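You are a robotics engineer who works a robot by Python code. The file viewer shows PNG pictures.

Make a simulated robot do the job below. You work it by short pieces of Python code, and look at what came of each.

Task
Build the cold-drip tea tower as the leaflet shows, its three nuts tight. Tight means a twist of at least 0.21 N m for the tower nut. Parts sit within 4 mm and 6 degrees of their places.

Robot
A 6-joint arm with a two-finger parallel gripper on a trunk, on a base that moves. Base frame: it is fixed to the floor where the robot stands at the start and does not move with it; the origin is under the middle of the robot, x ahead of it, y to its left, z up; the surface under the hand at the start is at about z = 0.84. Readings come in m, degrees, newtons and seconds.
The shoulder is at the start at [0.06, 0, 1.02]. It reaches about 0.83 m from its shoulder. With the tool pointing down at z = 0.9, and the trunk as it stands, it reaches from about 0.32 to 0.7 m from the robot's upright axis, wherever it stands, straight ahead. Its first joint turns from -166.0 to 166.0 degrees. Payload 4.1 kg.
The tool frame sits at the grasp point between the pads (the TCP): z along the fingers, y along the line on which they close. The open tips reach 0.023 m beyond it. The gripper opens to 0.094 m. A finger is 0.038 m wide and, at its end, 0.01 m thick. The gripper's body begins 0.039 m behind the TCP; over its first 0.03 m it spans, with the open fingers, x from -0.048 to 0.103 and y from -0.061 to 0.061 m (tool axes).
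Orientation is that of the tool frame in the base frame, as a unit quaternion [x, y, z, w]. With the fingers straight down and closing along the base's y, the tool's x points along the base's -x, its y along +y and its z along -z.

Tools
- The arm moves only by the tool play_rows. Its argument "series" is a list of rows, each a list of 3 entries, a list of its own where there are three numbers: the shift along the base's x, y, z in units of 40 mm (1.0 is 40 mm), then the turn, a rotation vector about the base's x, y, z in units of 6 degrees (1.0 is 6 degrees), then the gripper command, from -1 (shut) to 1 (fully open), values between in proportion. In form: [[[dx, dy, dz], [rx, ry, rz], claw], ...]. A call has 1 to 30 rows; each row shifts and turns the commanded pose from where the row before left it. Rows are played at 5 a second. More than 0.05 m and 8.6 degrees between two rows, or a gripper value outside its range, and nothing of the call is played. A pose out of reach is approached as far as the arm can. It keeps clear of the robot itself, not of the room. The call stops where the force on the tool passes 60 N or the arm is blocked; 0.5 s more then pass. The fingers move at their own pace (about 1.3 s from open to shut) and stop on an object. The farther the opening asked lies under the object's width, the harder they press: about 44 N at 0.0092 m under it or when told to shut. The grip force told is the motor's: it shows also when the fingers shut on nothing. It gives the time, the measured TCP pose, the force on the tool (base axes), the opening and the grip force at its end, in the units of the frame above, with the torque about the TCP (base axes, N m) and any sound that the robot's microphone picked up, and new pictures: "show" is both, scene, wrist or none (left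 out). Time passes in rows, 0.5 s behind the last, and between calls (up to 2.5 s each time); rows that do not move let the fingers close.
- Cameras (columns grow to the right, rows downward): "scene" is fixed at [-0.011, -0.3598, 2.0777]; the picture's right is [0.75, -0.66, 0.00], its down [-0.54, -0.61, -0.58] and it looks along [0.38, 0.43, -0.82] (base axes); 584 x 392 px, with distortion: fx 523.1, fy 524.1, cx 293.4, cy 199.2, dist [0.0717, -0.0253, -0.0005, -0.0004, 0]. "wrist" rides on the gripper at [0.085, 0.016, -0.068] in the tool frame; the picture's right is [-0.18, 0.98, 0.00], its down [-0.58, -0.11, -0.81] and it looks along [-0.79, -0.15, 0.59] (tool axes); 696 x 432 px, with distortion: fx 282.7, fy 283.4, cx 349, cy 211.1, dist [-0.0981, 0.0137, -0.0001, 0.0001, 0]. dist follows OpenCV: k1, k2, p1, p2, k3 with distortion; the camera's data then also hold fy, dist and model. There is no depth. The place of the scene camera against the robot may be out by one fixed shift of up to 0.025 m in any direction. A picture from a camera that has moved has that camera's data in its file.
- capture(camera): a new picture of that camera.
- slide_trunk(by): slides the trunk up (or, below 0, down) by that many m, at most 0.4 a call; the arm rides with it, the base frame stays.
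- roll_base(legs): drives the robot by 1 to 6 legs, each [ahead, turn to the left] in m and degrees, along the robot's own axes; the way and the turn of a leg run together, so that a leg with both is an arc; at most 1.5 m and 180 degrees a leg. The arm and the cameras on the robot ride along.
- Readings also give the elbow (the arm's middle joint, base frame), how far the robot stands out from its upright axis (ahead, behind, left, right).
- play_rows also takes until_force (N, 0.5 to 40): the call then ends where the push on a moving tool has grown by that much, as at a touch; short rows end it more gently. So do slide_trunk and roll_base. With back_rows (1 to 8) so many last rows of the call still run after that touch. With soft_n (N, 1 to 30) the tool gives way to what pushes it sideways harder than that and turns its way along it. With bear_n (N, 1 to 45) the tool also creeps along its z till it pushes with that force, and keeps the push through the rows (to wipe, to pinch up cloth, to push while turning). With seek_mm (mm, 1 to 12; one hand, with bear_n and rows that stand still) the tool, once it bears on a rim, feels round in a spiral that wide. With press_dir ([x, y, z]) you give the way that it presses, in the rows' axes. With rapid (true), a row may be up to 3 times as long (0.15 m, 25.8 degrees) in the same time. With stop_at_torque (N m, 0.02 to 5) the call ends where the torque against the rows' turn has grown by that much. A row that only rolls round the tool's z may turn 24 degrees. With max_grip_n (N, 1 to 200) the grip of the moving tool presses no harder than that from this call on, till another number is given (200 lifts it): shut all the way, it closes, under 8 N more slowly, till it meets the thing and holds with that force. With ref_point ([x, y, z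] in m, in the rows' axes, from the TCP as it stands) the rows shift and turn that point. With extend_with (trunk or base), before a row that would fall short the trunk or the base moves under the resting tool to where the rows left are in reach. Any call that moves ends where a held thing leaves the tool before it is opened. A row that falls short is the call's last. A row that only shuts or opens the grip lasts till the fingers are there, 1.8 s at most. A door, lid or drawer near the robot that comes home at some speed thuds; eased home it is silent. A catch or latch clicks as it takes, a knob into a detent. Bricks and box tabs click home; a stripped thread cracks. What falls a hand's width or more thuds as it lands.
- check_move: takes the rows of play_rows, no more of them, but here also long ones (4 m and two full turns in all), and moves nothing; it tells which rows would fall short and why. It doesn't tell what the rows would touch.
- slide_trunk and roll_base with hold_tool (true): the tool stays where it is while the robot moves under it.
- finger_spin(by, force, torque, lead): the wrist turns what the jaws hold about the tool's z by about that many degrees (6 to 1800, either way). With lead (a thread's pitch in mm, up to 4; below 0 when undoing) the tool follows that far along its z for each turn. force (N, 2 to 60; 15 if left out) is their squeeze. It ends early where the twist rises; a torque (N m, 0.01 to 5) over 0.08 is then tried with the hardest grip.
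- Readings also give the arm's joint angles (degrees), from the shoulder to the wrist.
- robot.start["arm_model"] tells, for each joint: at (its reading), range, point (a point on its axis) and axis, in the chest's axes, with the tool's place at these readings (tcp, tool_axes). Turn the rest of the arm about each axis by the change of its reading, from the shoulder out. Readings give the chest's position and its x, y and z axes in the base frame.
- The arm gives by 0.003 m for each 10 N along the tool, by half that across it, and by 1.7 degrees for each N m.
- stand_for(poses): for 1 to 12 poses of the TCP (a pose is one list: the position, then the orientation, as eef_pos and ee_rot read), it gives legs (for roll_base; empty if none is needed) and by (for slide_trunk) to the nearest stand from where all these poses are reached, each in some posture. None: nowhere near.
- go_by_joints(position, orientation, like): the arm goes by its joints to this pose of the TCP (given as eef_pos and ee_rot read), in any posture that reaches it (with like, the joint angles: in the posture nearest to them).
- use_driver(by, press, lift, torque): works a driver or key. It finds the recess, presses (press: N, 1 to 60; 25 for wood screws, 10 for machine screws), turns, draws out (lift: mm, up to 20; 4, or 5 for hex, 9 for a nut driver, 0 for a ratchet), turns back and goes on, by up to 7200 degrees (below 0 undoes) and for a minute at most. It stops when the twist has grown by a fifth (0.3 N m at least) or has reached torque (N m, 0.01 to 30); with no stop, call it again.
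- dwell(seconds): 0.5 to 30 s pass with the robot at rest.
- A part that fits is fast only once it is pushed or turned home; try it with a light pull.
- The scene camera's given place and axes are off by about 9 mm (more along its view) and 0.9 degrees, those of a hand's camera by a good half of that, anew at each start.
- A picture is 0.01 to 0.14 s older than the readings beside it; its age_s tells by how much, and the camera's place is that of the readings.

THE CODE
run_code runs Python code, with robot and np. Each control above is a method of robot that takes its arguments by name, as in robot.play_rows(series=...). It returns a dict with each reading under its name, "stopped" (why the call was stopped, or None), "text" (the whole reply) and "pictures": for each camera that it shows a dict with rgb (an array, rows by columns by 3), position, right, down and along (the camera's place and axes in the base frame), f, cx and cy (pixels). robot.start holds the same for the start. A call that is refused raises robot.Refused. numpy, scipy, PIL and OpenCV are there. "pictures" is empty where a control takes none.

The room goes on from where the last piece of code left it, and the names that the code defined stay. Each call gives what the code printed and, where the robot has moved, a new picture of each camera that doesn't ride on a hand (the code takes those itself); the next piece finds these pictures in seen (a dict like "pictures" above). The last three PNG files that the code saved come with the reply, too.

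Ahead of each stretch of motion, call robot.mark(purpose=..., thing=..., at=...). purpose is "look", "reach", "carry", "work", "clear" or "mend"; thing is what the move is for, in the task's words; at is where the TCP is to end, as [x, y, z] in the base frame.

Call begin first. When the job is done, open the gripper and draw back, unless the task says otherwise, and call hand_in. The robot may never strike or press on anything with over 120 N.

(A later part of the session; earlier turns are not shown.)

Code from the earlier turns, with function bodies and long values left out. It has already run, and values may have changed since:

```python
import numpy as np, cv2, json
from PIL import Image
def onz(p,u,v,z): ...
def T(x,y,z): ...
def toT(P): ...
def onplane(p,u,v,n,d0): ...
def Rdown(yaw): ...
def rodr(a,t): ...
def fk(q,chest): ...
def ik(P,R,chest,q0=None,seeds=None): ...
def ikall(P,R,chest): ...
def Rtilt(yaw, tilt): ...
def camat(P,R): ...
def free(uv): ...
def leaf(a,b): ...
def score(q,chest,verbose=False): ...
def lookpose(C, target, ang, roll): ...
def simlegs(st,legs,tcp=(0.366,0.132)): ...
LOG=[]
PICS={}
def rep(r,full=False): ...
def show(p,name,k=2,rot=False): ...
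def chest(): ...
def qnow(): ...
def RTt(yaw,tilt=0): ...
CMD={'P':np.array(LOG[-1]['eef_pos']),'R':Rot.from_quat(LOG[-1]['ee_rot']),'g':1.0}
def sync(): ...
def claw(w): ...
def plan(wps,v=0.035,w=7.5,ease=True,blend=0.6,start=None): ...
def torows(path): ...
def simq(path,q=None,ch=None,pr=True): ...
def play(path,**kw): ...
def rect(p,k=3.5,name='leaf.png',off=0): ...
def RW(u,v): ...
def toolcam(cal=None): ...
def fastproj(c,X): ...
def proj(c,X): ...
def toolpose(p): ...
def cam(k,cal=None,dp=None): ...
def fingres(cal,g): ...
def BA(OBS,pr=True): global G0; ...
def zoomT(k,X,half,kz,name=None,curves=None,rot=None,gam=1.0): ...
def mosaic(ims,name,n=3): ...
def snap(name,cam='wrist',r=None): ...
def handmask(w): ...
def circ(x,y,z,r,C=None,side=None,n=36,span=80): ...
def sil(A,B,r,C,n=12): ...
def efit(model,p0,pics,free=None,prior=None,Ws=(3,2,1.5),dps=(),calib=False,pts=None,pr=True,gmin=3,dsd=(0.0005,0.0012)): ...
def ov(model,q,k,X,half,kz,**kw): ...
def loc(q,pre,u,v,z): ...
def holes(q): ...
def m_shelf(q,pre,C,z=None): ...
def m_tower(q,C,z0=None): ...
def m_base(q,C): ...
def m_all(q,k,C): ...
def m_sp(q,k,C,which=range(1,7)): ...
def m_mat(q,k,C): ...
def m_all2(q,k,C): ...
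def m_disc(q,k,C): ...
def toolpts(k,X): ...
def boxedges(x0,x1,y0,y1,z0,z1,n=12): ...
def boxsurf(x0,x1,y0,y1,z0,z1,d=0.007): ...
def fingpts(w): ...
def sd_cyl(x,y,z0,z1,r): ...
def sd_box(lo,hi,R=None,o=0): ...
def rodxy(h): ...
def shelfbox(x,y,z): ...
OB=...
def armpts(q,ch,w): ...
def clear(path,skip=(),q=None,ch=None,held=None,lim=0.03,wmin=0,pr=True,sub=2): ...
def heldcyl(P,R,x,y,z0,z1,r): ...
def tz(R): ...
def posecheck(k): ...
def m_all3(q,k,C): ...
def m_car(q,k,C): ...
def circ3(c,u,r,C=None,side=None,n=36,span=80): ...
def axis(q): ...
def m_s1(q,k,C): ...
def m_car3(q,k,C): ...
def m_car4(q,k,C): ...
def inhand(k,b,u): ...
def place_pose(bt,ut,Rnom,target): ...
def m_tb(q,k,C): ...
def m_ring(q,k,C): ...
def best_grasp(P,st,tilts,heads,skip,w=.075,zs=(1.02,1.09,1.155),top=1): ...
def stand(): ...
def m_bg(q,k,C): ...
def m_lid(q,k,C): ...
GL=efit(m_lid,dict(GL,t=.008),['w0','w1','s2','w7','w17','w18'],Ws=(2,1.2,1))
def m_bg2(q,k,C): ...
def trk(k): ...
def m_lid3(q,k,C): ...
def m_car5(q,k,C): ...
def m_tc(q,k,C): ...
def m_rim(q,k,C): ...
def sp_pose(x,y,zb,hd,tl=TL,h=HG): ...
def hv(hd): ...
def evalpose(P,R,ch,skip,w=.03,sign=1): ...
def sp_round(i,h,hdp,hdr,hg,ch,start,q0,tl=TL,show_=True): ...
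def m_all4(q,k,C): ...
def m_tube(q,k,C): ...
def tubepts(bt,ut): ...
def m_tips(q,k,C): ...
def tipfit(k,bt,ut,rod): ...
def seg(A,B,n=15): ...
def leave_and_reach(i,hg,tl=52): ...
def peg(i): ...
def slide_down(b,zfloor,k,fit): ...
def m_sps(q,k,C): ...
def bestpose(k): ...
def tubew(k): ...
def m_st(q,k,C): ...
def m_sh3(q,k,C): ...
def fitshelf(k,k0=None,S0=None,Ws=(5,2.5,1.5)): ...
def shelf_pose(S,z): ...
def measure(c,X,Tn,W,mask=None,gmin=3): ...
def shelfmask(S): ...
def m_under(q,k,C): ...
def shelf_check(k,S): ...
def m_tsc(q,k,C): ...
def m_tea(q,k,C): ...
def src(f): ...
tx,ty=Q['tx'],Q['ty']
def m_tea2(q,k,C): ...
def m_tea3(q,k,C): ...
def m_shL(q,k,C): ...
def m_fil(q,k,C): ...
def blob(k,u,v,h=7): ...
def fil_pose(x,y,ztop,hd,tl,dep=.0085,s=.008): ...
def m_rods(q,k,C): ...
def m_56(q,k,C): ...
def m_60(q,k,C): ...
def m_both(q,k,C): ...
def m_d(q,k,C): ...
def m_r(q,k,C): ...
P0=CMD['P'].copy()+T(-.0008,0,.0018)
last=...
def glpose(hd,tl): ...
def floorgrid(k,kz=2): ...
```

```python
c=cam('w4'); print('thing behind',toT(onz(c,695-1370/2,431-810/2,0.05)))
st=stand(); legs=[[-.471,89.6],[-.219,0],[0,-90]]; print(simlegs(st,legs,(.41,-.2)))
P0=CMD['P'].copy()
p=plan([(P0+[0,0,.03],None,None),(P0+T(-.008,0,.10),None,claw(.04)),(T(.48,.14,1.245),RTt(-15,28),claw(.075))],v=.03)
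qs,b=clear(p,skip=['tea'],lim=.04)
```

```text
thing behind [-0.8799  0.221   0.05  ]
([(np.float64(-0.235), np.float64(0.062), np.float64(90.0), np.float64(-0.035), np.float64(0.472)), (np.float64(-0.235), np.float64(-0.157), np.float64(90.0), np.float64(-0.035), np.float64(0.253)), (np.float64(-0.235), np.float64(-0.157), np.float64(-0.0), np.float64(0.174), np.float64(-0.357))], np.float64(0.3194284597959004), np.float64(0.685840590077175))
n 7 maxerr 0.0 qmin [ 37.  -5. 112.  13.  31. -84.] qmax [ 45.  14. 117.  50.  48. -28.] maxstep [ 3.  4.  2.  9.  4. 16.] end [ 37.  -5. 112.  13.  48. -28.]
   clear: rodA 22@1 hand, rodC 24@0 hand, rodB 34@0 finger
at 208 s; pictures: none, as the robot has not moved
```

```python
robot.mark(purpose='clear',thing='filter',at=p[-1][0].tolist())
r=play(p)
snap('s65','scene')
robot.mark(purpose='reach',thing='green lid',at=T(GL['x'],GL['y'],.8835).tolist())
r=rep(robot.roll_base(legs=legs)); sync(); print(stand())
snap('w66'); snap('s66','scene'); show(PICS['w66'],'a.png',2,True); zoomT('s66',(tx,ty,1.02),40,10,name='b.png');
```

```text
t 209.7 stop: None | P [0.4782 0.1389 1.2457] z [ 0.4548 -0.1245 -0.8819] x [-0.8522  0.2269 -0.4715] | F [-0.1 -0.9  0.2] M [-0.01  0.    0.04] | w 0.0752 g 0.0 | q [36.8, -5.3, 0.0, 111.9, 13.3, 47.8, -28.3]
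    {"joints allow a turn about the tool's z of": [200.0, -140.0]}
    err mm [-1.8 -1.1  0.7] deg [-0.19 -0.08  0.  ]
t 218.9 stop: None | P [ 0.1759 -0.3868  1.2452] z [ 0.4552 -0.1226 -0.8819] x [-0.8521  0.2273 -0.4715] | F [-0.8 -0.1 -0.2] M [-0.   -0.01 -0.01] | w 0.0752 g 0.1 | q [36.9, -5.2, 0.0, 111.7, 13.5, 47.8, -28.6]
    {'cut short': 'leg 1'}
(np.float64(-0.23730889289932386), np.float64(-0.1610260517770253), np.float64(0.09700979671019283))
at 219 s; pictures: scene, a.png, b.png
```

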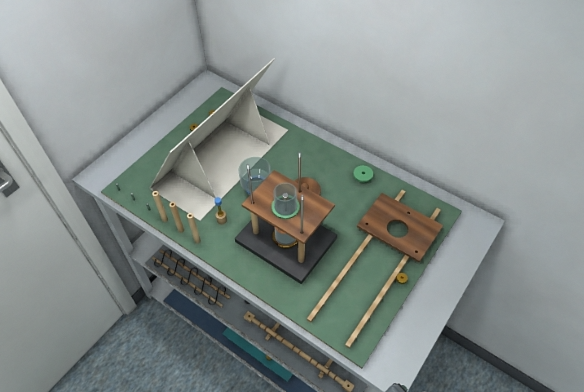

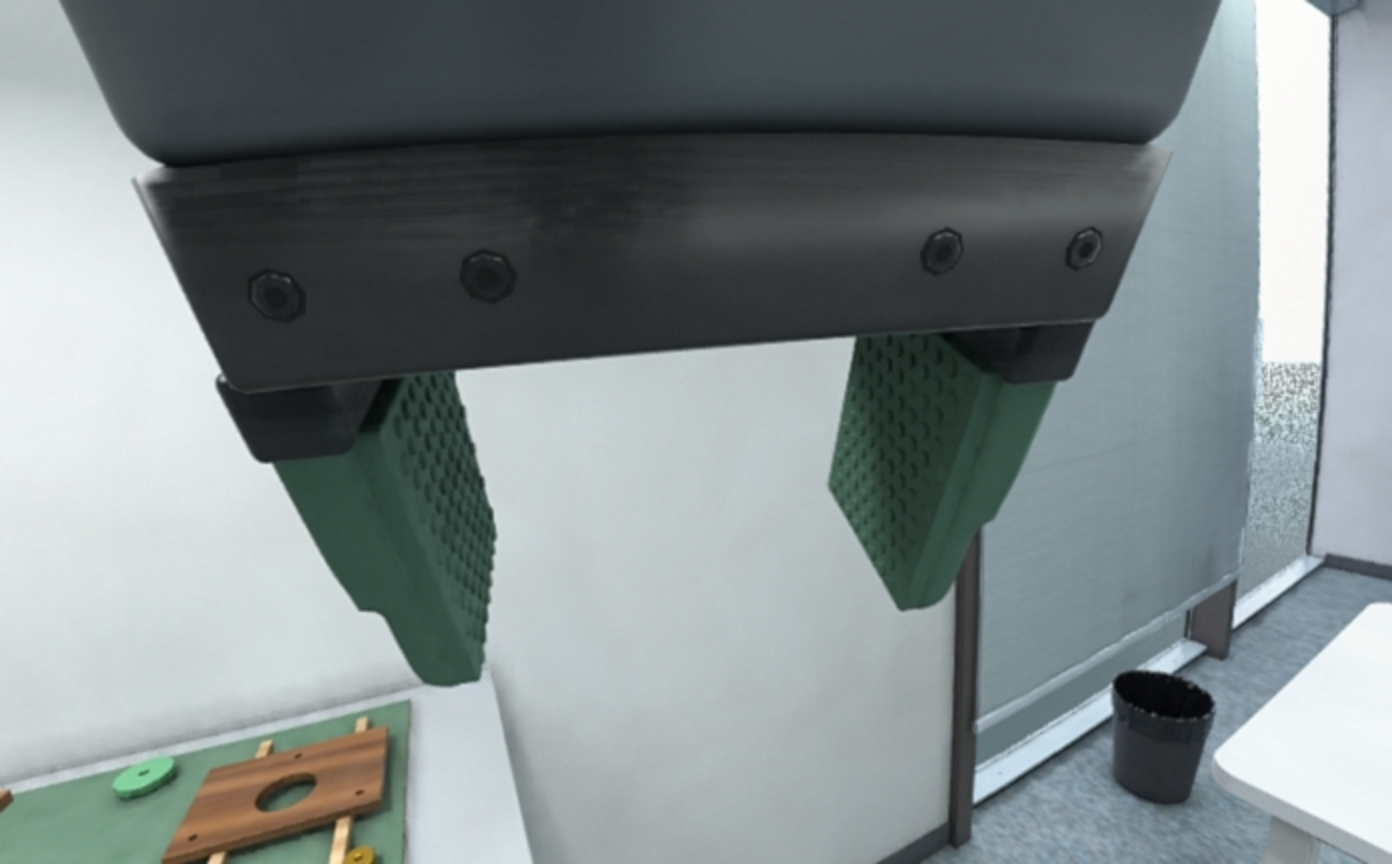

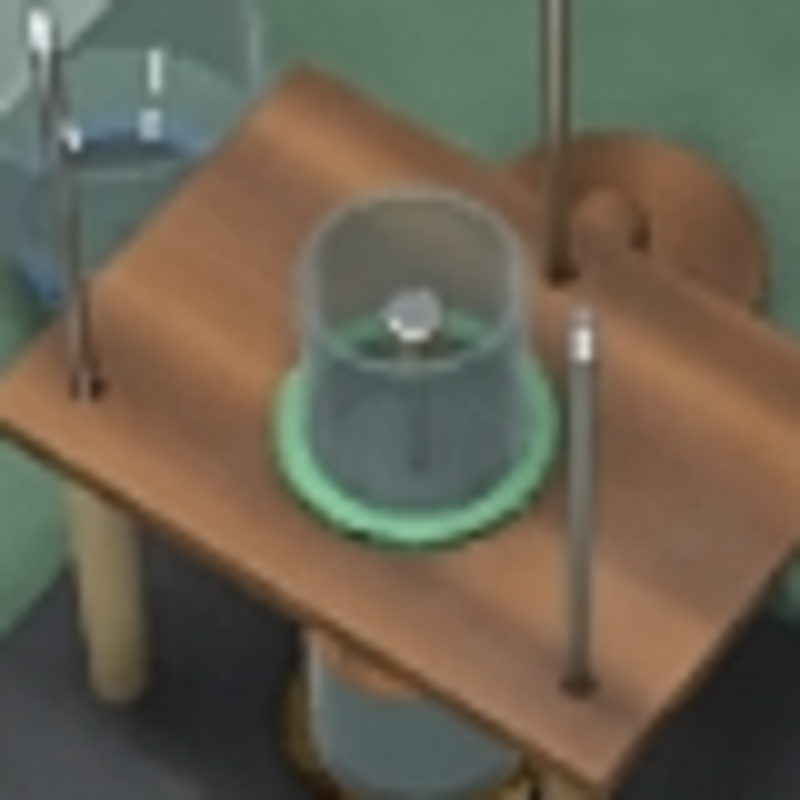

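```python
print(r['text'][:900])
c=cam('s66'); im=np.array(Image.fromarray(c['rgb']).crop((60,160,240,340)).resize((1080,1080),Image.BICUBIC))
for X,col in ([np.array([T(.335,.70,z) for z in np.linspace(0,.84,30)]),(255,0,0)],[np.array([T(.335,y,0) for y in np.linspace(.2,.74,30)]),(255,255,0)],[np.array([T(.335,y,.846) for y in np.linspace(.2,.74,30)]),(0,255,255)]):
    for u,v in (proj(c,X)-[60,160]+.5)*6: cv2.circle(im,(int(u),int(v)),2,col,-1)
mosaic([im],'a.png',1)
```

```text
t: 218.9
eef_pos: [0.2602, -0.336, 1.2452]
ee_rot: [0.014, 0.97, -0.004, 0.243]
ft_force: [-0.7, -0.3, -0.2]
moment: [0.0, -0.01, -0.01]
gripper_width: 0.0752
grip_force: 0.1
joint angles: [36.9, -5.2, 0.0, 111.7, 13.5, 47.8, -28.6]
elbow: [-0.1258, -0.2002, 1.4627]
trunk travel left (down, up): [-0.579, 0.011]
robot x, y, heading: [-0.1942, -0.2089, 13.2]
stands out: [0.452, 0.255, 0.298, 0.281]
chest position: [-0.1939, -0.2113, 1.1492]
chest axes: [[0.9728, 0.2317, -0.0002], [-0.2317, 0.9728, 0.0], [0.0002, 0.0001, 1.0]]
cut short: leg 1
at 219 s; pictures: a.png
```

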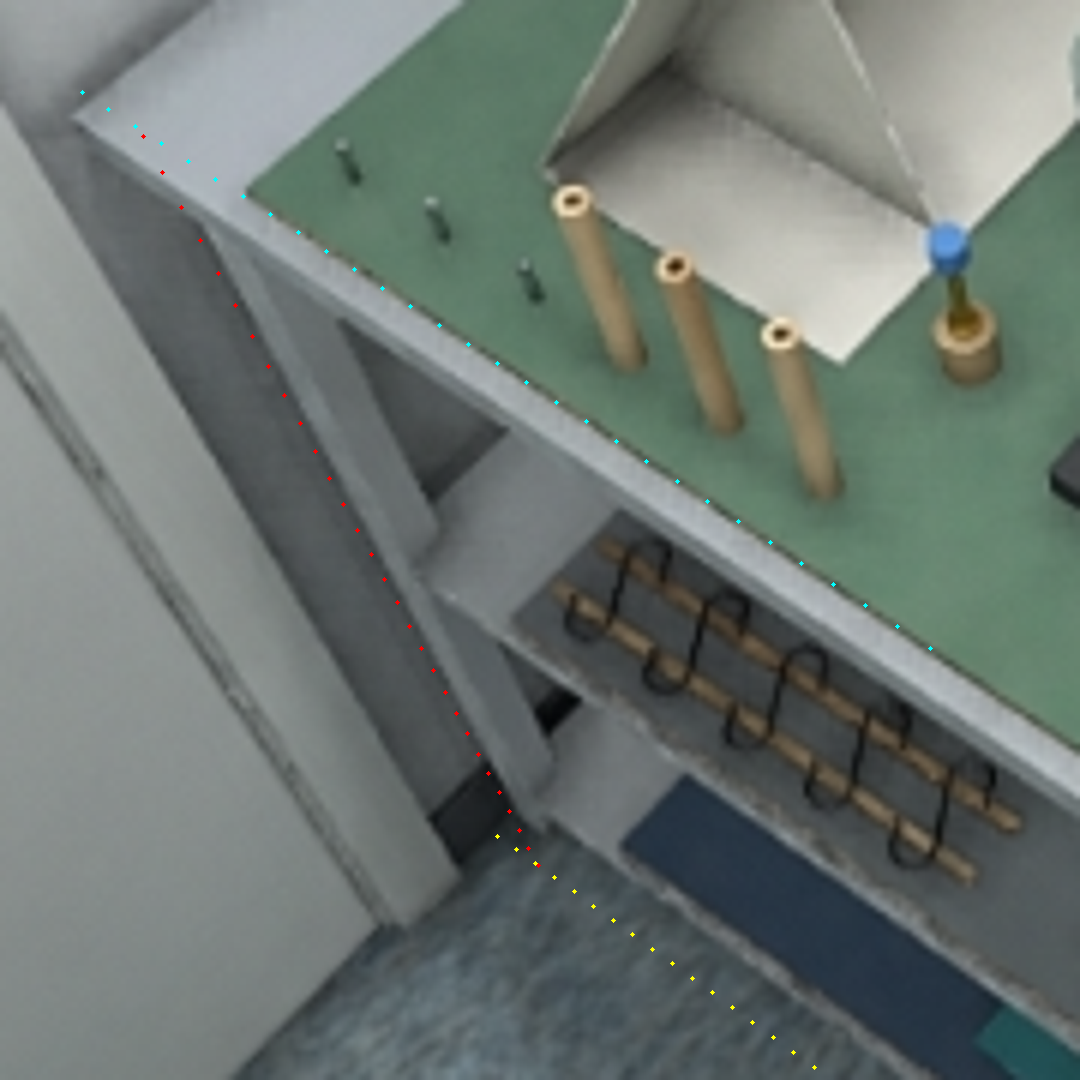

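```python
for st in [(.067,-.161,0),(.067,-.15,0)]:
  for cz in (1.149,1.12,1.08):
    ch=(T(st[0],st[1],cz),13.3+st[2]); sh=toT(ch[0])+[.06,0,0]; bear=np.degrees(np.arctan2(GL['y']-sh[1],GL['x']-sh[0]))
    print(st,cz,'bear',round(bear))
    for tl in (26,28,30,33): print('   GL',tl,evalpose(*glpose(bear,tl),ch,['gl'],w=.075,sign=0))
    for hd,tl in ((0,20),(30,20),(60,20)): print('   sp4',hd,tl,evalpose(T(.3706,.4098,.972),RTt(hd,tl),ch,['sp4','sp5','sp6'],sign=-.5))
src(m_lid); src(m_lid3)
```

```text
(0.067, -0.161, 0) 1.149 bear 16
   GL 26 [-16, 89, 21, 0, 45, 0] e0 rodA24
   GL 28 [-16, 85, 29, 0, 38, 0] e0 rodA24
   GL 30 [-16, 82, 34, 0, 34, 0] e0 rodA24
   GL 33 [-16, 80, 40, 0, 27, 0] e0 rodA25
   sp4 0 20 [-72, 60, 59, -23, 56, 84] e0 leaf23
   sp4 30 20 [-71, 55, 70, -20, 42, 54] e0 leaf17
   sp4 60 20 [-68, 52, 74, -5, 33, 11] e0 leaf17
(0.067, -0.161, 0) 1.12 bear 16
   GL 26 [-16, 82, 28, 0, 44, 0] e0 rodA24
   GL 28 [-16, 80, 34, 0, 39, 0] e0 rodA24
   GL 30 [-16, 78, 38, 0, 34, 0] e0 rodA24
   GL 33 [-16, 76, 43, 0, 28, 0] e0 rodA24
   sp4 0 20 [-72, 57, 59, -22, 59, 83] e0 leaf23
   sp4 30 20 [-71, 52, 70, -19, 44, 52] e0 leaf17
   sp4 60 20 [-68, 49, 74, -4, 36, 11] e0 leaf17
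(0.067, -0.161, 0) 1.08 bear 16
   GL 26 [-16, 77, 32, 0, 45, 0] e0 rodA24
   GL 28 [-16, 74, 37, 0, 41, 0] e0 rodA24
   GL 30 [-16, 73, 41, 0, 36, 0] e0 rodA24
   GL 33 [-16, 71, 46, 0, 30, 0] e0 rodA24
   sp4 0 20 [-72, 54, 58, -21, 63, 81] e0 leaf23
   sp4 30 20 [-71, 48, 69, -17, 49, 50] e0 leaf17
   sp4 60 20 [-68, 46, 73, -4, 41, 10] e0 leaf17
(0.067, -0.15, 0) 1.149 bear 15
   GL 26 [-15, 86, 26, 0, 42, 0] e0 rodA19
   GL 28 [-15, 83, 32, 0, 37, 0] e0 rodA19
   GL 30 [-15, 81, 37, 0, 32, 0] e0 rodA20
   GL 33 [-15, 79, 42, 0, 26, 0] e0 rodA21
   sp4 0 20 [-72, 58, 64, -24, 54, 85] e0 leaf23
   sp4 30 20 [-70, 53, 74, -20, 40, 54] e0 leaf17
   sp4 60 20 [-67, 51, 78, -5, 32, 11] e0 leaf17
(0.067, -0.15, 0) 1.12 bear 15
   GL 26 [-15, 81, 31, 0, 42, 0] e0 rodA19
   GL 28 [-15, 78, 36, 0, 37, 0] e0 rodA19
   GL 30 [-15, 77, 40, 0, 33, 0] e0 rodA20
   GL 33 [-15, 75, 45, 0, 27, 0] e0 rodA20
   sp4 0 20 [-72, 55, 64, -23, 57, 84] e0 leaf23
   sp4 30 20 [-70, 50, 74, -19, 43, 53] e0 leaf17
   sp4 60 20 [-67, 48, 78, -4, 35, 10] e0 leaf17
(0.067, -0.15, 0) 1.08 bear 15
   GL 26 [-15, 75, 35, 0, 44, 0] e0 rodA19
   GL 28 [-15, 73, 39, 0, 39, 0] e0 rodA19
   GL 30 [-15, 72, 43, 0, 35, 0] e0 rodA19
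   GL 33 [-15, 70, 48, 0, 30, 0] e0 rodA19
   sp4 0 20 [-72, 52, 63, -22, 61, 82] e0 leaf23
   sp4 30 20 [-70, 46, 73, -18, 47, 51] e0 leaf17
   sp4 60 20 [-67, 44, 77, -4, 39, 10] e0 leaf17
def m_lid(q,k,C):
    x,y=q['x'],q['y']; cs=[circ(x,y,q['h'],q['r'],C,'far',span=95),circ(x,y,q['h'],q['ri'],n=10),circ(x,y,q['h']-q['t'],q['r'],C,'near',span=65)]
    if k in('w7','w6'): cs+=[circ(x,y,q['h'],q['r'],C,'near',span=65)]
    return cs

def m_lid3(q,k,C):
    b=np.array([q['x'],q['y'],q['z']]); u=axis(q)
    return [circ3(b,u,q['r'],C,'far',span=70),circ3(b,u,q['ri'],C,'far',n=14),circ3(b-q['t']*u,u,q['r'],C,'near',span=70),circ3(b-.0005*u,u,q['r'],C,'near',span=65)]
at 219 s; pictures: none, as the robot has not moved
```

```python
r=rep(robot.roll_base(legs=[[.303,0]])); sync(); st=stand(); print(st)
ch=chest(); sh=toT(ch[0])+[.06,0,0]; bear=np.degrees(np.arctan2(GL['y']-sh[1],GL['x']-sh[0])); print(bear)
Rl=RTt(bear,30); Pl=T(GL['x'],GL['y'],.8825)+hv(bear)*.002
Ppre=Pl-tz(Rl)*.025+[0,0,.03]
p=plan([(T(.62,-.22,1.14),RTt(0,29),None),(T(.765,-.02,1.0),Rl,None),(Ppre,Rl,None)],v=.036)
qs,b=clear(p+plan([(Pl,Rl,None)],start=p[-1]),skip=['gl'],lim=.05)
print(robot.check_move(series=torows(p+plan([(Pl,Rl,None)],start=p[-1]))[:30])['text'][:600])
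```

```text
t 221.2 stop: None | P [ 0.4782 -0.3853  1.246 ] z [ 0.4548 -0.1245 -0.8819] x [-0.8522  0.2269 -0.4715] | F [-0.5  0.5 -0.1] M [-0.01  0.03  0.  ] | w 0.0752 g 0.0 | q [36.9, -5.2, 0.0, 111.8, 13.5, 47.8, -28.6]
(np.float64(0.06442969886043025), np.float64(-0.15908898109157116), np.float64(0.09143607199175463))
15.783220382314791
n 22 maxerr 0.0 qmin [-16.  -5.  33.  -0.  24. -27.] qmax [ 35.  83. 114.  13.  47.   0.] maxstep [ 5.  7. 10.  2.  3.  3.] end [-16.  83.  33.  -0.  34.   0.]
   clear: mat 5@21 finger, rodA 23@21 arm, sh2 40@21 finger, shL 46@15 hand, wallB 47@21 finger
every row is in reach
at 221 s; pictures: scene
```

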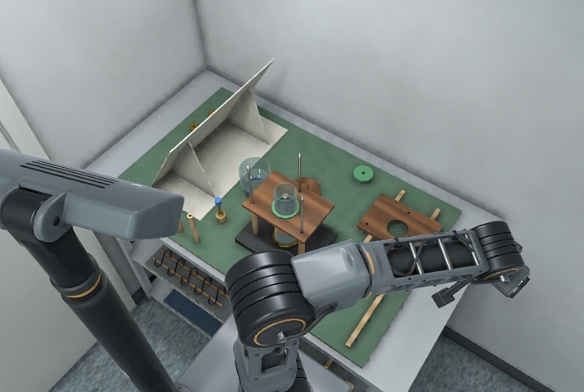

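```python
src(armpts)
robot.mark(purpose='reach',thing='green lid',at=Pl.tolist())
r=play(p)
snap('w67'); snap('s67','scene'); show(PICS['w67'],'a.png',2,True); trk('w67'); show(PICS['s67'],'b.png',3)
```

```text
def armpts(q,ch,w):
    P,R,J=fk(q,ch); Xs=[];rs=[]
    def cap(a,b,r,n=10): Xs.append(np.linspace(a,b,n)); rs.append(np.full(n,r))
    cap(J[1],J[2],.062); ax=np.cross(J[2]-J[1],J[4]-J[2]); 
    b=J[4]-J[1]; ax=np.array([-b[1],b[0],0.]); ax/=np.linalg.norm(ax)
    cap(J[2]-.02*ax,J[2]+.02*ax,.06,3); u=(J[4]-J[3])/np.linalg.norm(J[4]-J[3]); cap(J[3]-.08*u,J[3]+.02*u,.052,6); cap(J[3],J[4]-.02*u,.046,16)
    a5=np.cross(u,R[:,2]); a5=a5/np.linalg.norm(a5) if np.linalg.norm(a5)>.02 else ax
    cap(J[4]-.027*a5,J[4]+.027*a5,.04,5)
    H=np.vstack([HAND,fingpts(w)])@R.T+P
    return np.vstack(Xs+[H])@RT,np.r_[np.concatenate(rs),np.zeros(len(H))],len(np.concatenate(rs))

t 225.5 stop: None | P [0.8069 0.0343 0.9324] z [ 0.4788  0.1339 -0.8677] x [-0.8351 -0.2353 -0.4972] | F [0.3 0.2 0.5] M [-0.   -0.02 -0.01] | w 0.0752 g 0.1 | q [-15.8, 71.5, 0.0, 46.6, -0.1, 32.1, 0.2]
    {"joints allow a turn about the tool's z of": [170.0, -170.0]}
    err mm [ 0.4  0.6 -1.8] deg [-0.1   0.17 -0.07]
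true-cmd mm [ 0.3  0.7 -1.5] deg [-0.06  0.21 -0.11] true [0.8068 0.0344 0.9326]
at 225 s; pictures: scene, a.png, b.png
```

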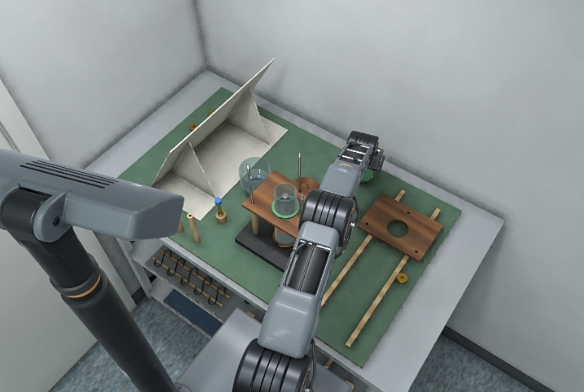

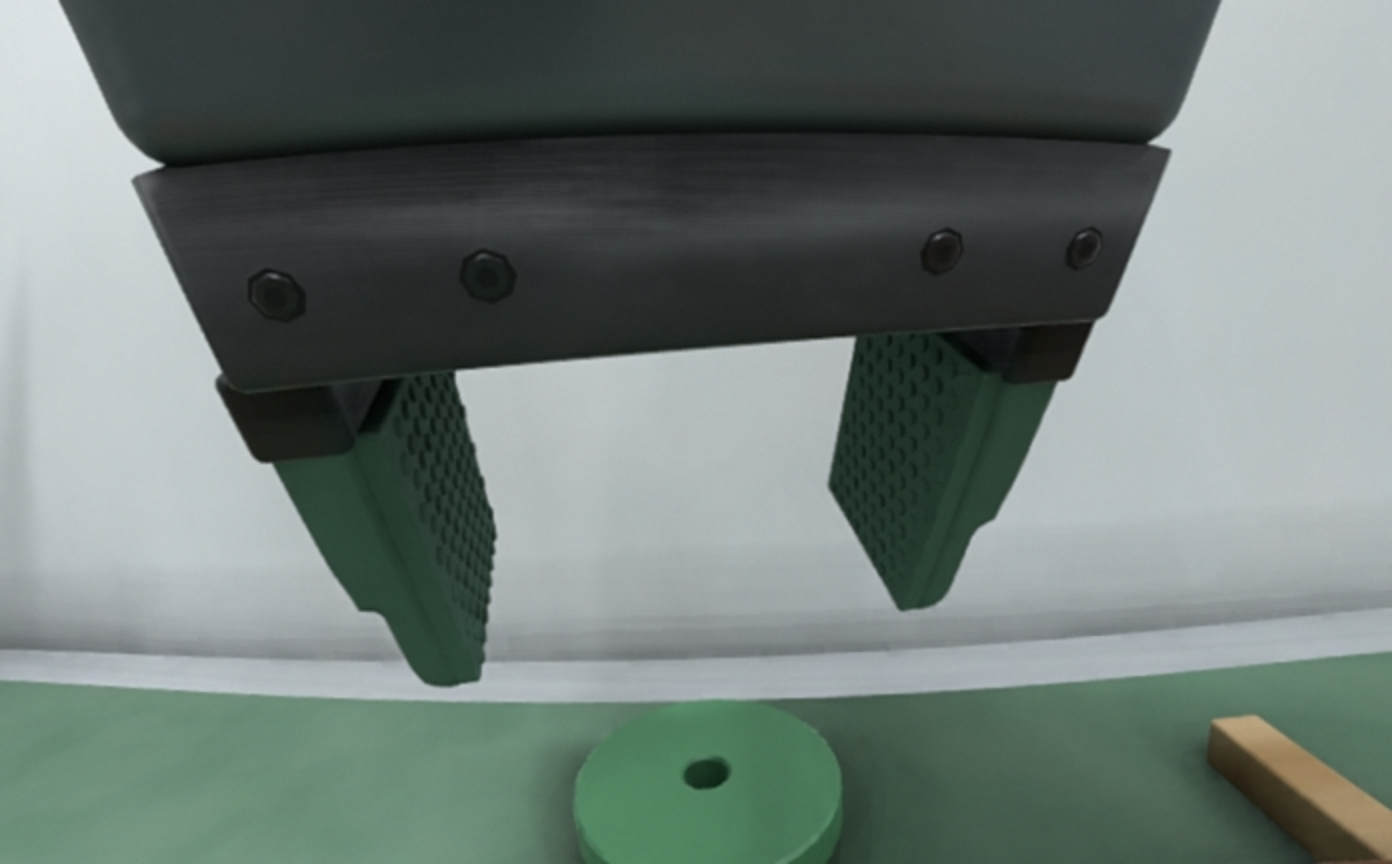

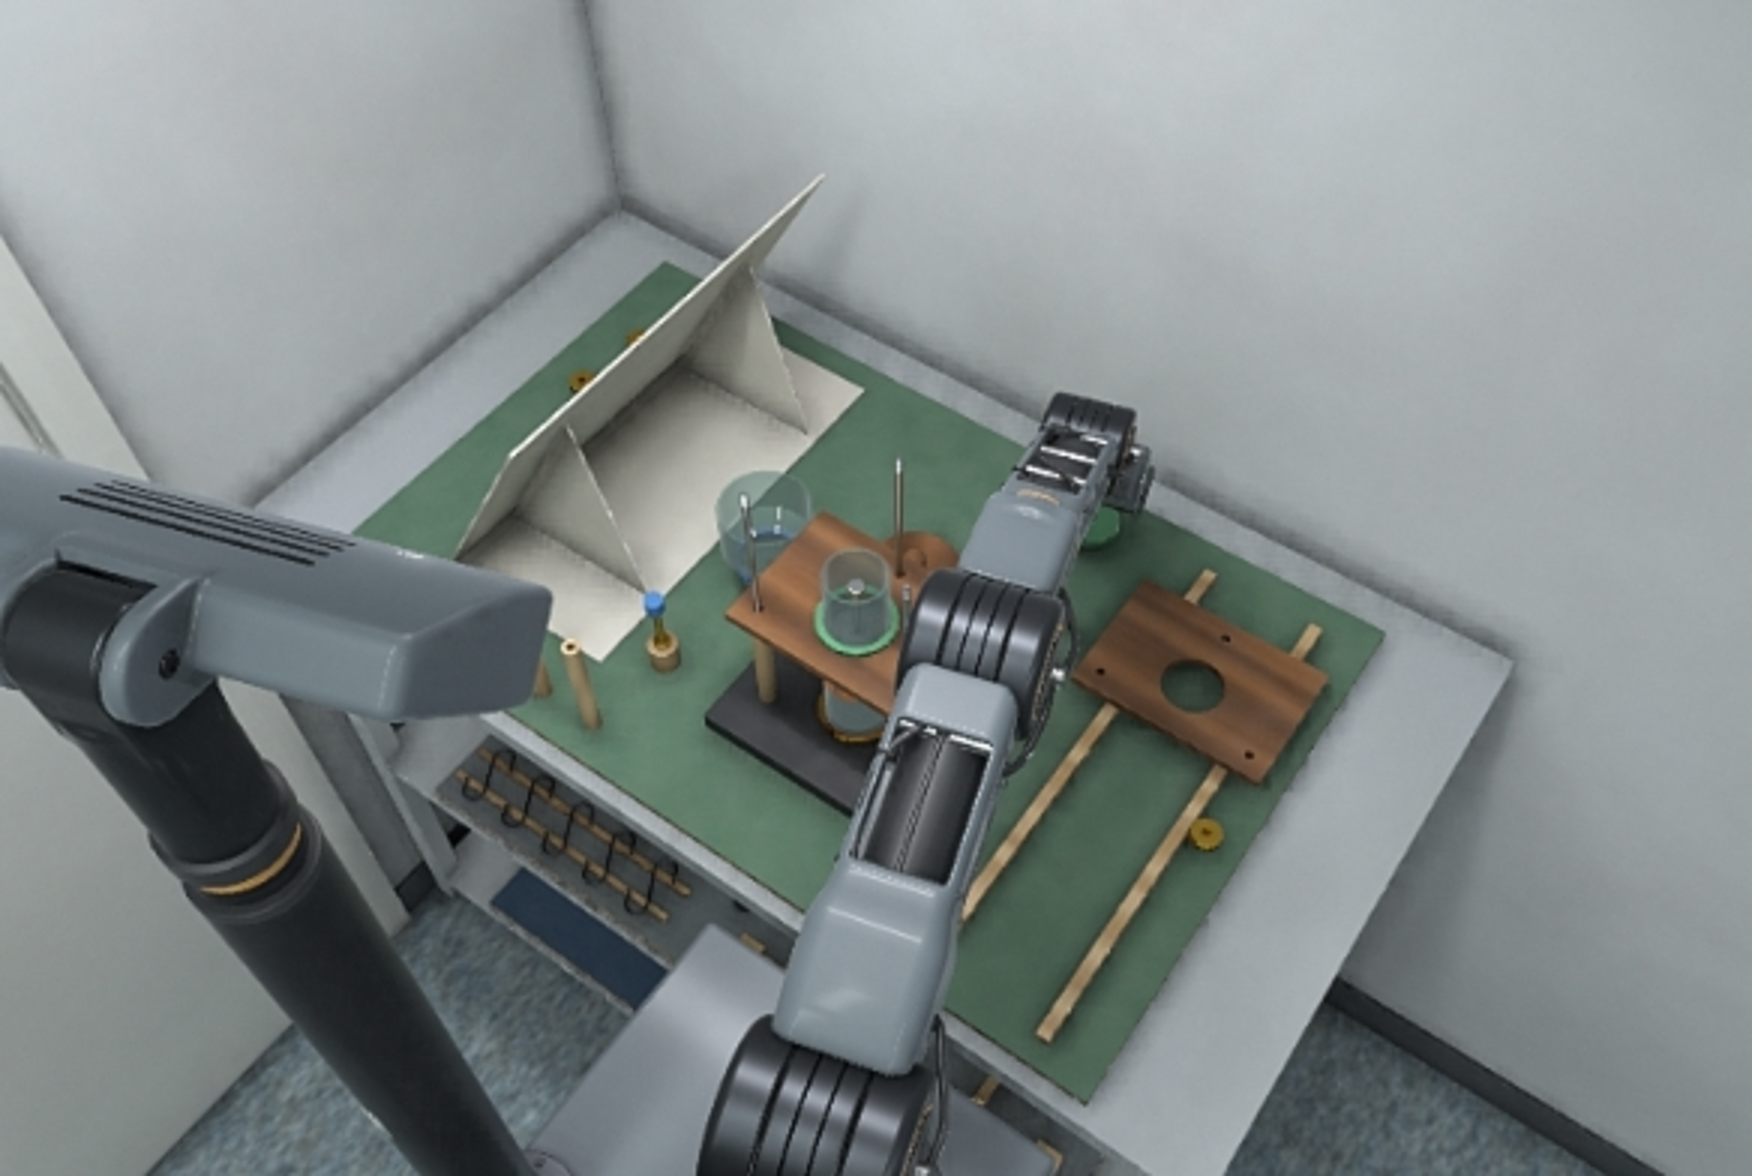

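```python
L0=dict(x=GL['x'],y=GL['y'],z=.866,r=.0287,ri=.0044,t=.008,ax=0,ay=0)
L1=efit(m_lid3,L0,['w67'],free=['x','y','z','ri'],prior=dict(z=(.866,.0007)),Ws=(5,3,1.5),gmin=1.5)
ov(m_lid3,L1,'w67',(L1['x'],L1['y'],.866),90,5,name='a.png');
```

```text
x=817.1(0.2) y=36.9(0.0) z=866.5(0.1) ri=4.7(0.1)
   {'w67': (36, 0.17)}
at 225 s; pictures: a.png
```

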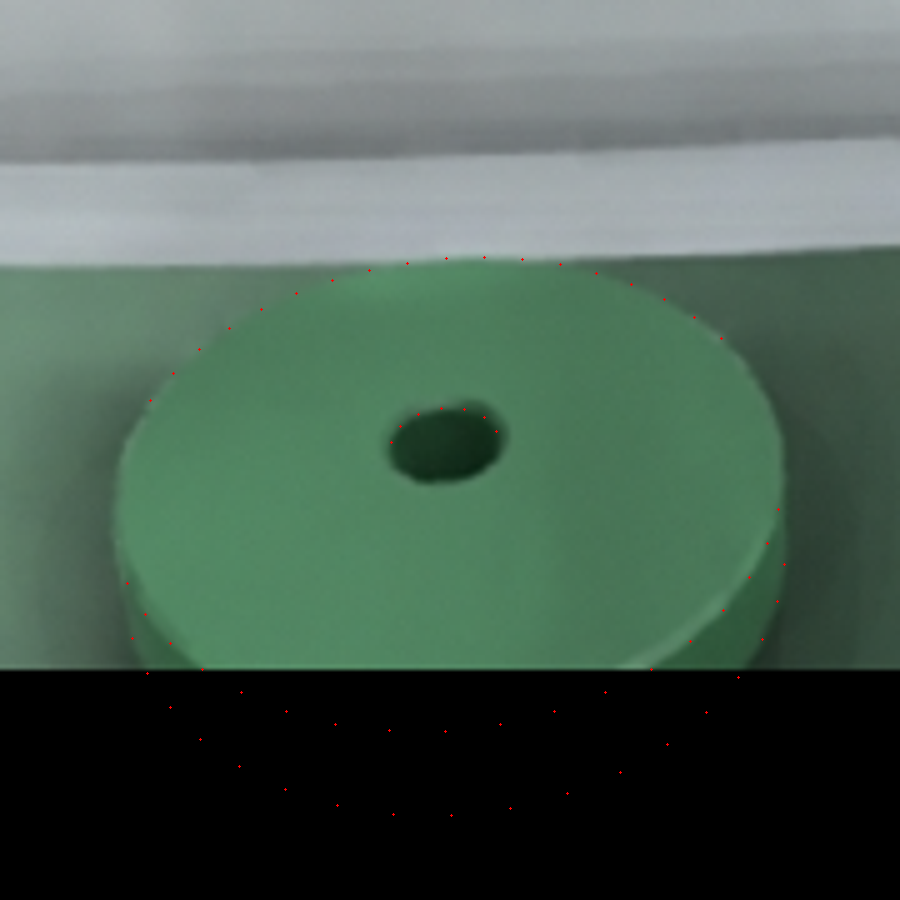

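```python
Pl=T(L1['x'],L1['y']-.0005,.8845)+hv(bear)*.0015
r=play(plan([(Pl,Rl,None)],v=.018))
r=play([(CMD['P'],CMD['R'],-1.0)],max_grip_n=32)
snap('w68'); trk('w68')
L2=efit(m_lid3,L1,['w68'],free=['x','y','z','ax','ay'],Ws=(5,3,1.5),gmin=1.5)
ov(m_lid3,L2,'w68',(L1['x'],L1['y'],.866),120,4,name='a.png')
bt,ut=inhand('w68',np.array([L2['x'],L2['y'],L2['z']]),axis(L2)); print(bt*1000,ut)
```

```text
t 226.7 stop: None | P [0.8189 0.0383 0.8839] z [ 0.4787  0.1358 -0.8674] x [-0.835  -0.2348 -0.4976] | F [-0.2  0.6  0.8] M [-0.01  0.01  0.01] | w 0.0752 g 0.0 | q [-15.8, 82.9, 0.0, 32.9, 0.0, 34.5, 0.2]
    {"joints allow a turn about the tool's z of": [170.0, -170.0]}
    err mm [ 0.3  1.6 -0.6] deg [ 0.01  0.17 -0.05]
t 228.4 stop: None | P [0.8191 0.0387 0.8837] z [ 0.4787  0.1358 -0.8674] x [-0.835  -0.2348 -0.4976] | F [-0.3  0.7  0.5] M [ 0.01 -0.    0.  ] | w 0.057 g 23.6 | q [-15.8, 83.0, 0.0, 32.6, -0.1, 34.6, 0.2]
    {'mean force': [0.08, -0.03, -0.1], "joints allow a turn about the tool's z of": [170.0, -170.0]}
    err mm [ 0.5  1.9 -0.8] deg [ 0.01  0.17 -0.05]
true-cmd mm [-0.   0.9 -1. ] deg [ 0.01  0.21 -0.07] true [0.8186 0.0377 0.8835]
x=817.0(0.2) y=37.4(0.1) z=866.1(0.1) ax=0.2(0.2) ay=0.4(0.2)
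   {'w68': (51, 0.21)}
[10.0039  0.203  14.2753] [-0.4992  0.0048 -0.8665]
at 228 s; pictures: scene, a.png
```

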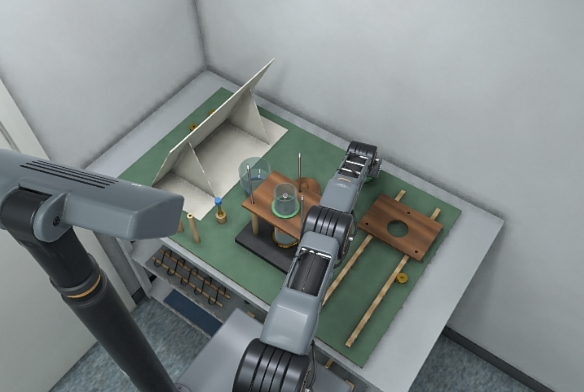

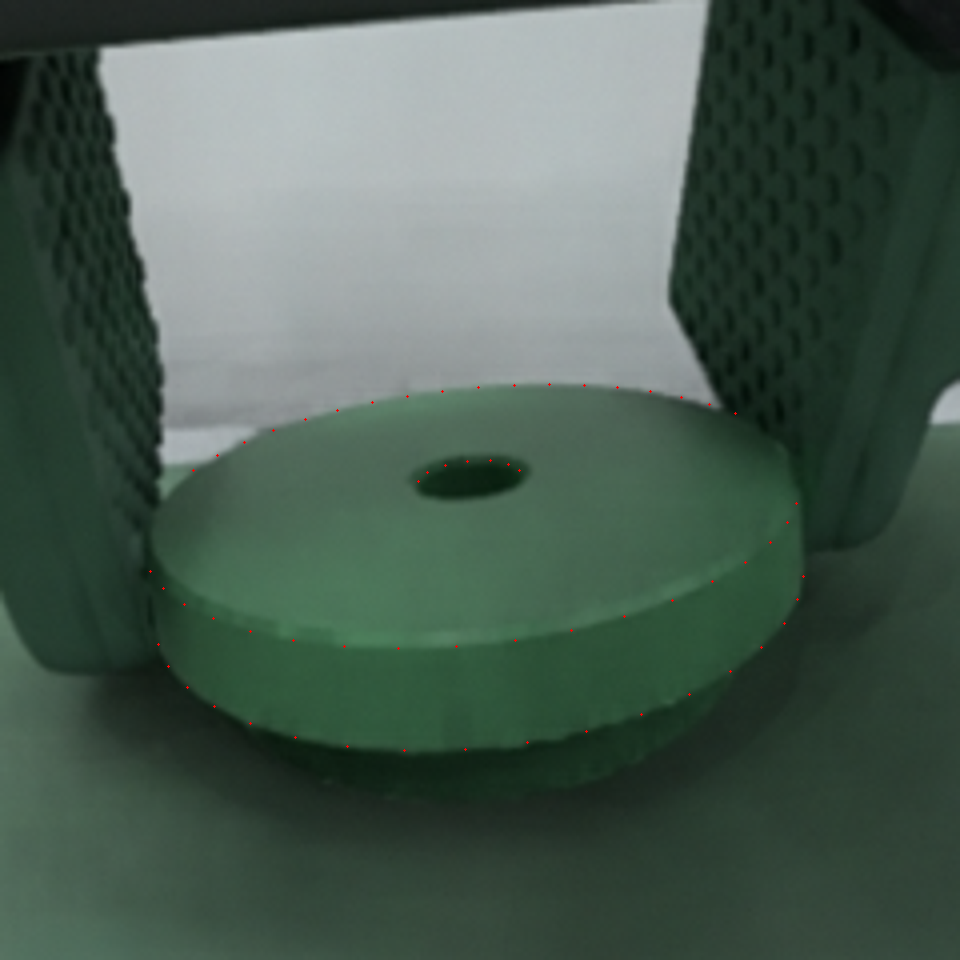

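```python
GLON=False; OB.pop('gl',None)
hd=heldcyl(CMD['P'],CMD['R'],L2['x'],L2['y'],.848,.866,.029)
GX,GY=.5084,.0934
Pp,Rp=place_pose(bt,ut,RTt(3,30),(GX,GY,1.102)); print(toT(Pp))
pc=plan([(CMD['P']+T(-.004,-.001,.05),None,None),(T(.74,.02,1.10),RTt(12,30),None),(T(.64,.045,1.22),RTt(6,30),None),(T(.53,.088,1.235),Rp,None),(Pp+[0,0,.075],Rp,None),(Pp,Rp,None)],v=.031)
qs,b=clear(pc,held=hd,lim=.05); print(qs.round(0)[::2])
```

```text
[0.51   0.0932 1.1194]
n 22 maxerr 0.0 qmin [-40.   5.  37. -33.  32.  -0.] qmax [-16.  79. 116.   0.  48.  62.] maxstep [3. 6. 7. 3. 4. 5.] end [-40.  11. 116. -33.  33.  62.]
   clear: tea 11@21 held, mat 15@0 held, rodA 19@21 hand, rodB 25@18 held, rodC 26@21 hand
[[-16.  79.  37.   0.  34.  -0.]
 [-16.  68.  50.  -1.  33.   1.]
 [-16.  56.  62.  -2.  32.   4.]
 [-17.  46.  70.  -3.  34.   6.]
 [-18.  37.  77.  -6.  36.  10.]
 [-20.  29.  83.  -9.  40.  17.]
 [-24.  21.  86. -12.  45.  24.]
 [-29.  14.  93. -16.  46.  32.]
 [-35.   7. 100. -21.  48.  43.]
 [-39.   6. 109. -25.  43.  52.]
 [-40.  10. 115. -31.  35.  59.]]
at 228 s; pictures: none, as the robot has not moved
```

```python
robot.mark(purpose='carry',thing='green lid',at=(Pp-[0,0,.021]).tolist())
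r=play(pc)
snap('w69'); snap('s69','scene'); show(PICS['w69'],'a.png',2,True)
RZ=(1.02,1.135); RODS='AC'
efit(m_rods,dict(d=0.),['w69'],dps=['w69'],Ws=(6,3,1.5),dsd=(.001,.002)); e=trk('w69')
Pt,Rt=cam('w69')['tool']; bb=toT(Pt+Rt@bt); uu=toT(Rt@ut); L3=dict(L2); L3.update(x=bb[0],y=bb[1],z=bb[2],ax=uu[0]/10,ay=uu[1]/10); print(bb,uu)
L3=efit(m_lid3,L3,['w69'],free=['x','y','z','ax','ay'],Ws=(4,2,1.5),gmin=1.5)
def m_gl(q,k,C): return [circ(q['x'],q['y'],q['z'],.0275,C,'near',span=100,n=60),circ(q['x'],q['y'],q['z'],.0245,C,'near',span=70,n=40)]+sil((q['x'],q['y'],1.025),(q['x'],q['y'],1.068),.0275,C,14)
g=efit(m_gl,dict(x=GX,y=GY,z=1.0725),['w69'],prior=dict(z=(1.0725,.0005)),Ws=(4,2,1.5),gmin=1.2)
ov(lambda q,k,C:m_gl(g,k,C)+m_lid3(L3,k,C),g,'w69',(GX,GY,1.085),120,4,name='b.png');
```

```text
t 233.2 stop: None | P [0.5083 0.0917 1.1177] z [ 0.4955  0.0285 -0.8681] x [-0.8671 -0.0426 -0.4963] | F [ 0.  -0.4  0.4] M [-0.02 -0.01 -0.03] | w 0.057 g 23.6 | q [-39.7, 11.3, 0.0, 115.9, -33.3, 32.5, 62.1]
    {"joints allow a turn about the tool's z of": [110.0, -230.0]}
    err mm [-1.6 -1.5 -1.7] deg [-0.08  0.19 -0.07]
d=0.0(50.0)
   {'w69': (54, 0.24)}
   dp w69 [0.67 0.85 0.  ] [ 0.  0. -0.]
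true-cmd mm [-0.8  0.3 -0.9] deg [-0.02  0.22 -0.07] true [0.5091 0.0935 1.1185]
[0.5075 0.0937 1.1011] [0.0038 0.0003 1.    ]
x=507.9(0.2) y=93.6(0.1) z=1101.0(0.1) ax=0.0(0.2) ay=0.1(0.2)
   {'w69': (49, 0.37)}
x=507.4(0.1) y=93.3(0.0) z=1072.4(0.1)
   {'w69': (49, 0.36)}
at 233 s; pictures: scene, a.png, b.png
```

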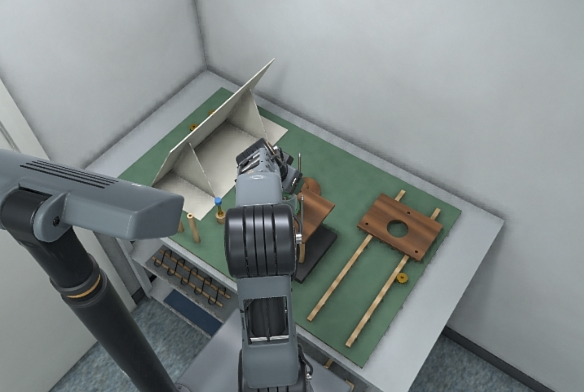

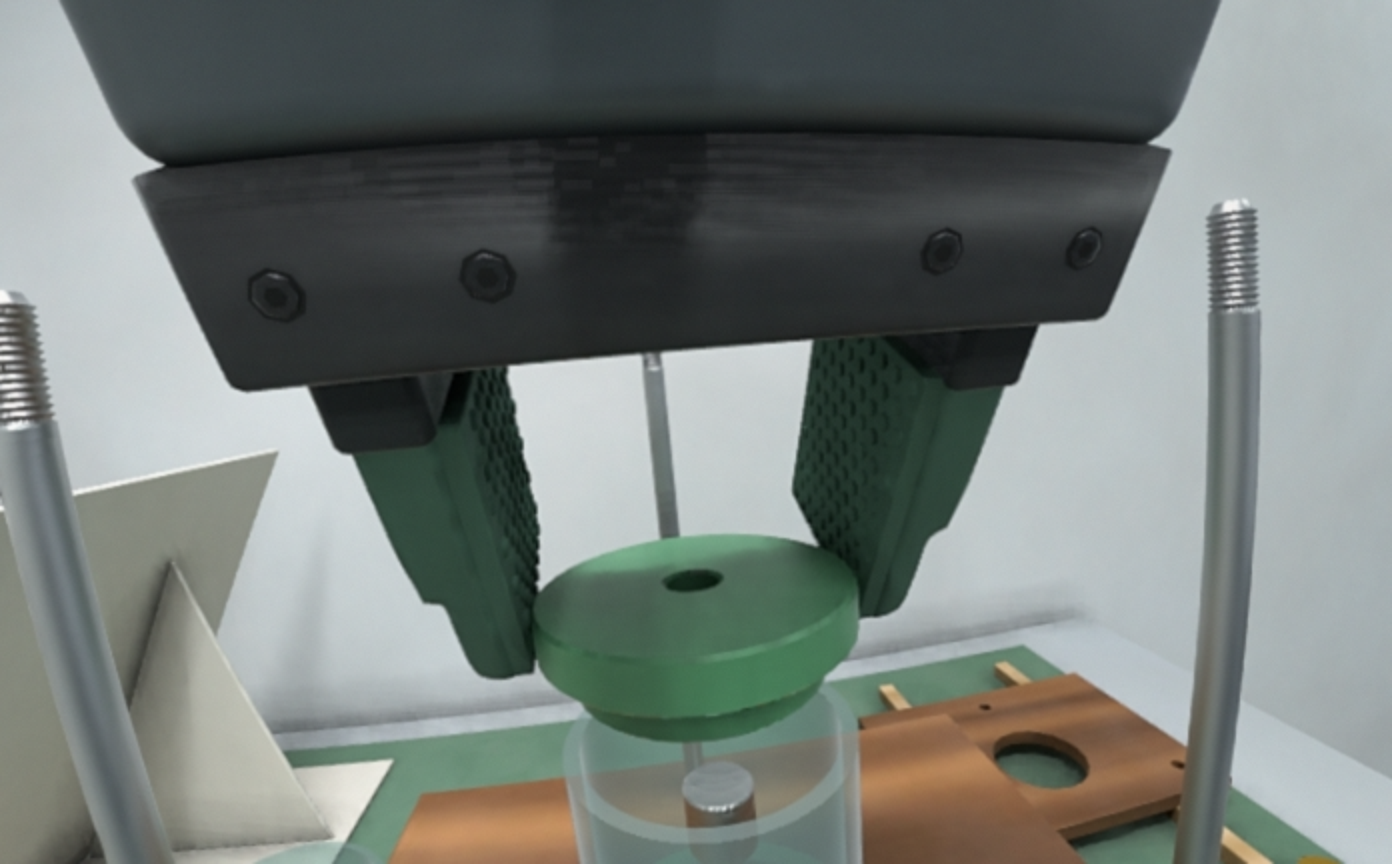

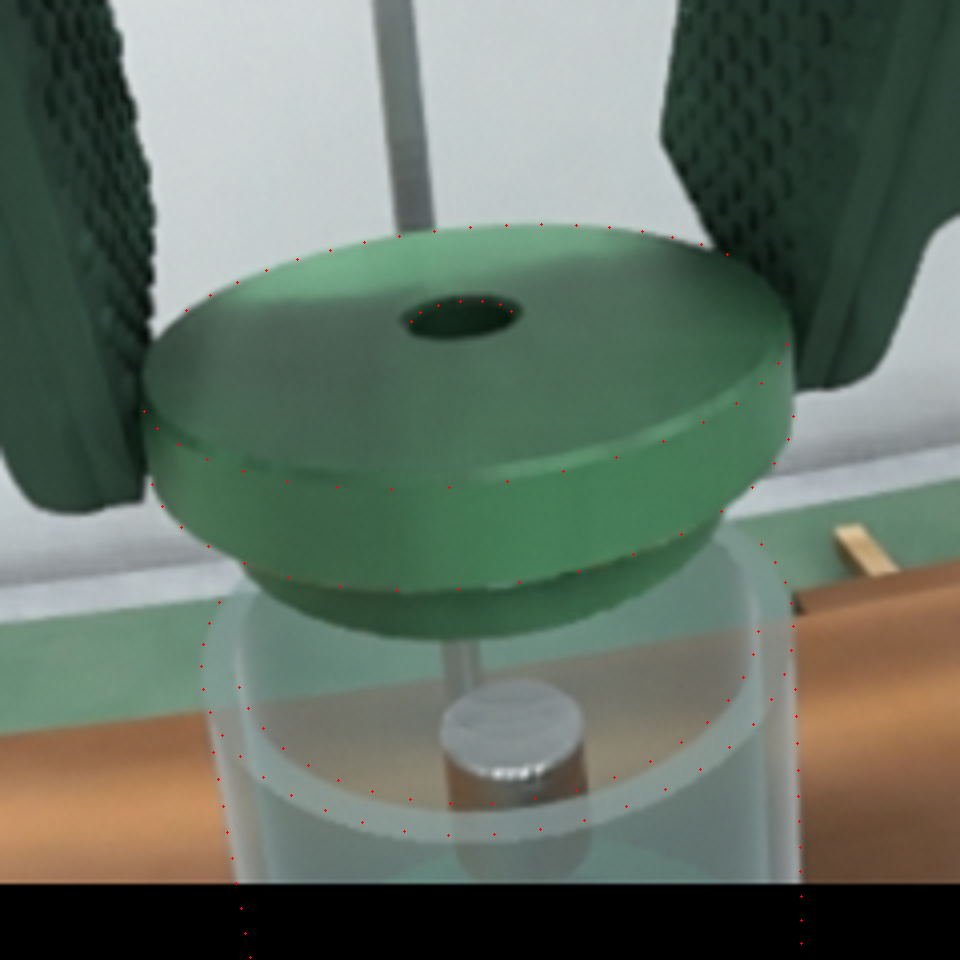

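```python
g=efit(m_gl,dict(x=.5075,y=.0934,z=1.0712),['w69'],prior=dict(z=(1.072,.002)),Ws=(2,1.5),gmin=1.0)
d=np.array([g['x']-(L3['x']+bb[0])/2,g['y']-L3['y']]); print('need',d*1000)
assert np.abs(d).max()<.002
P0=CMD['P'].copy(); dd=T(d[0],d[1],0)
r=play(plan([(P0+dd+[0,0,-.006],None,None),(P0+dd+[0,0,-.025],None,None)],v=.003,ease=False,blend=0),until_force=3.5)
snap('w70'); show(PICS['w70'],'a.png',2,True); print(toT(CMD['P']-P0))
```

```text
x=507.3(0.1) y=93.3(0.0) z=1071.7(0.1)
   {'w69': (62, 0.13)}
need [-0.3793 -0.3165]
t 235.7 stop: stopped in row 9: the force on the tool changed by as much as was asked; the commanded pose now lies on the row's line, as far along as the tool got | P [0.5096 0.0939 1.0971] z [ 0.4954  0.029  -0.8682] x [-0.867  -0.0445 -0.4963] | F [0.8 0.8 0.7] M [ 0.01 -0.02 -0.01] | w 0.057 g 23.7 | q [-39.8, 13.5, 0.0, 117.3, -36.8, 29.6, 66.2]
    {"joints allow a turn about the tool's z of": [100.0, -240.0], 'stopped in row 9': "the force on the tool changed by as much as was asked; the commanded pose now lies on the row's line, as far along as the tool got"}
    err mm [0. 0. 0.] deg [0. 0. 0.]
[-0.0004  0.0007 -0.0223]
at 236 s; pictures: scene, a.png
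```

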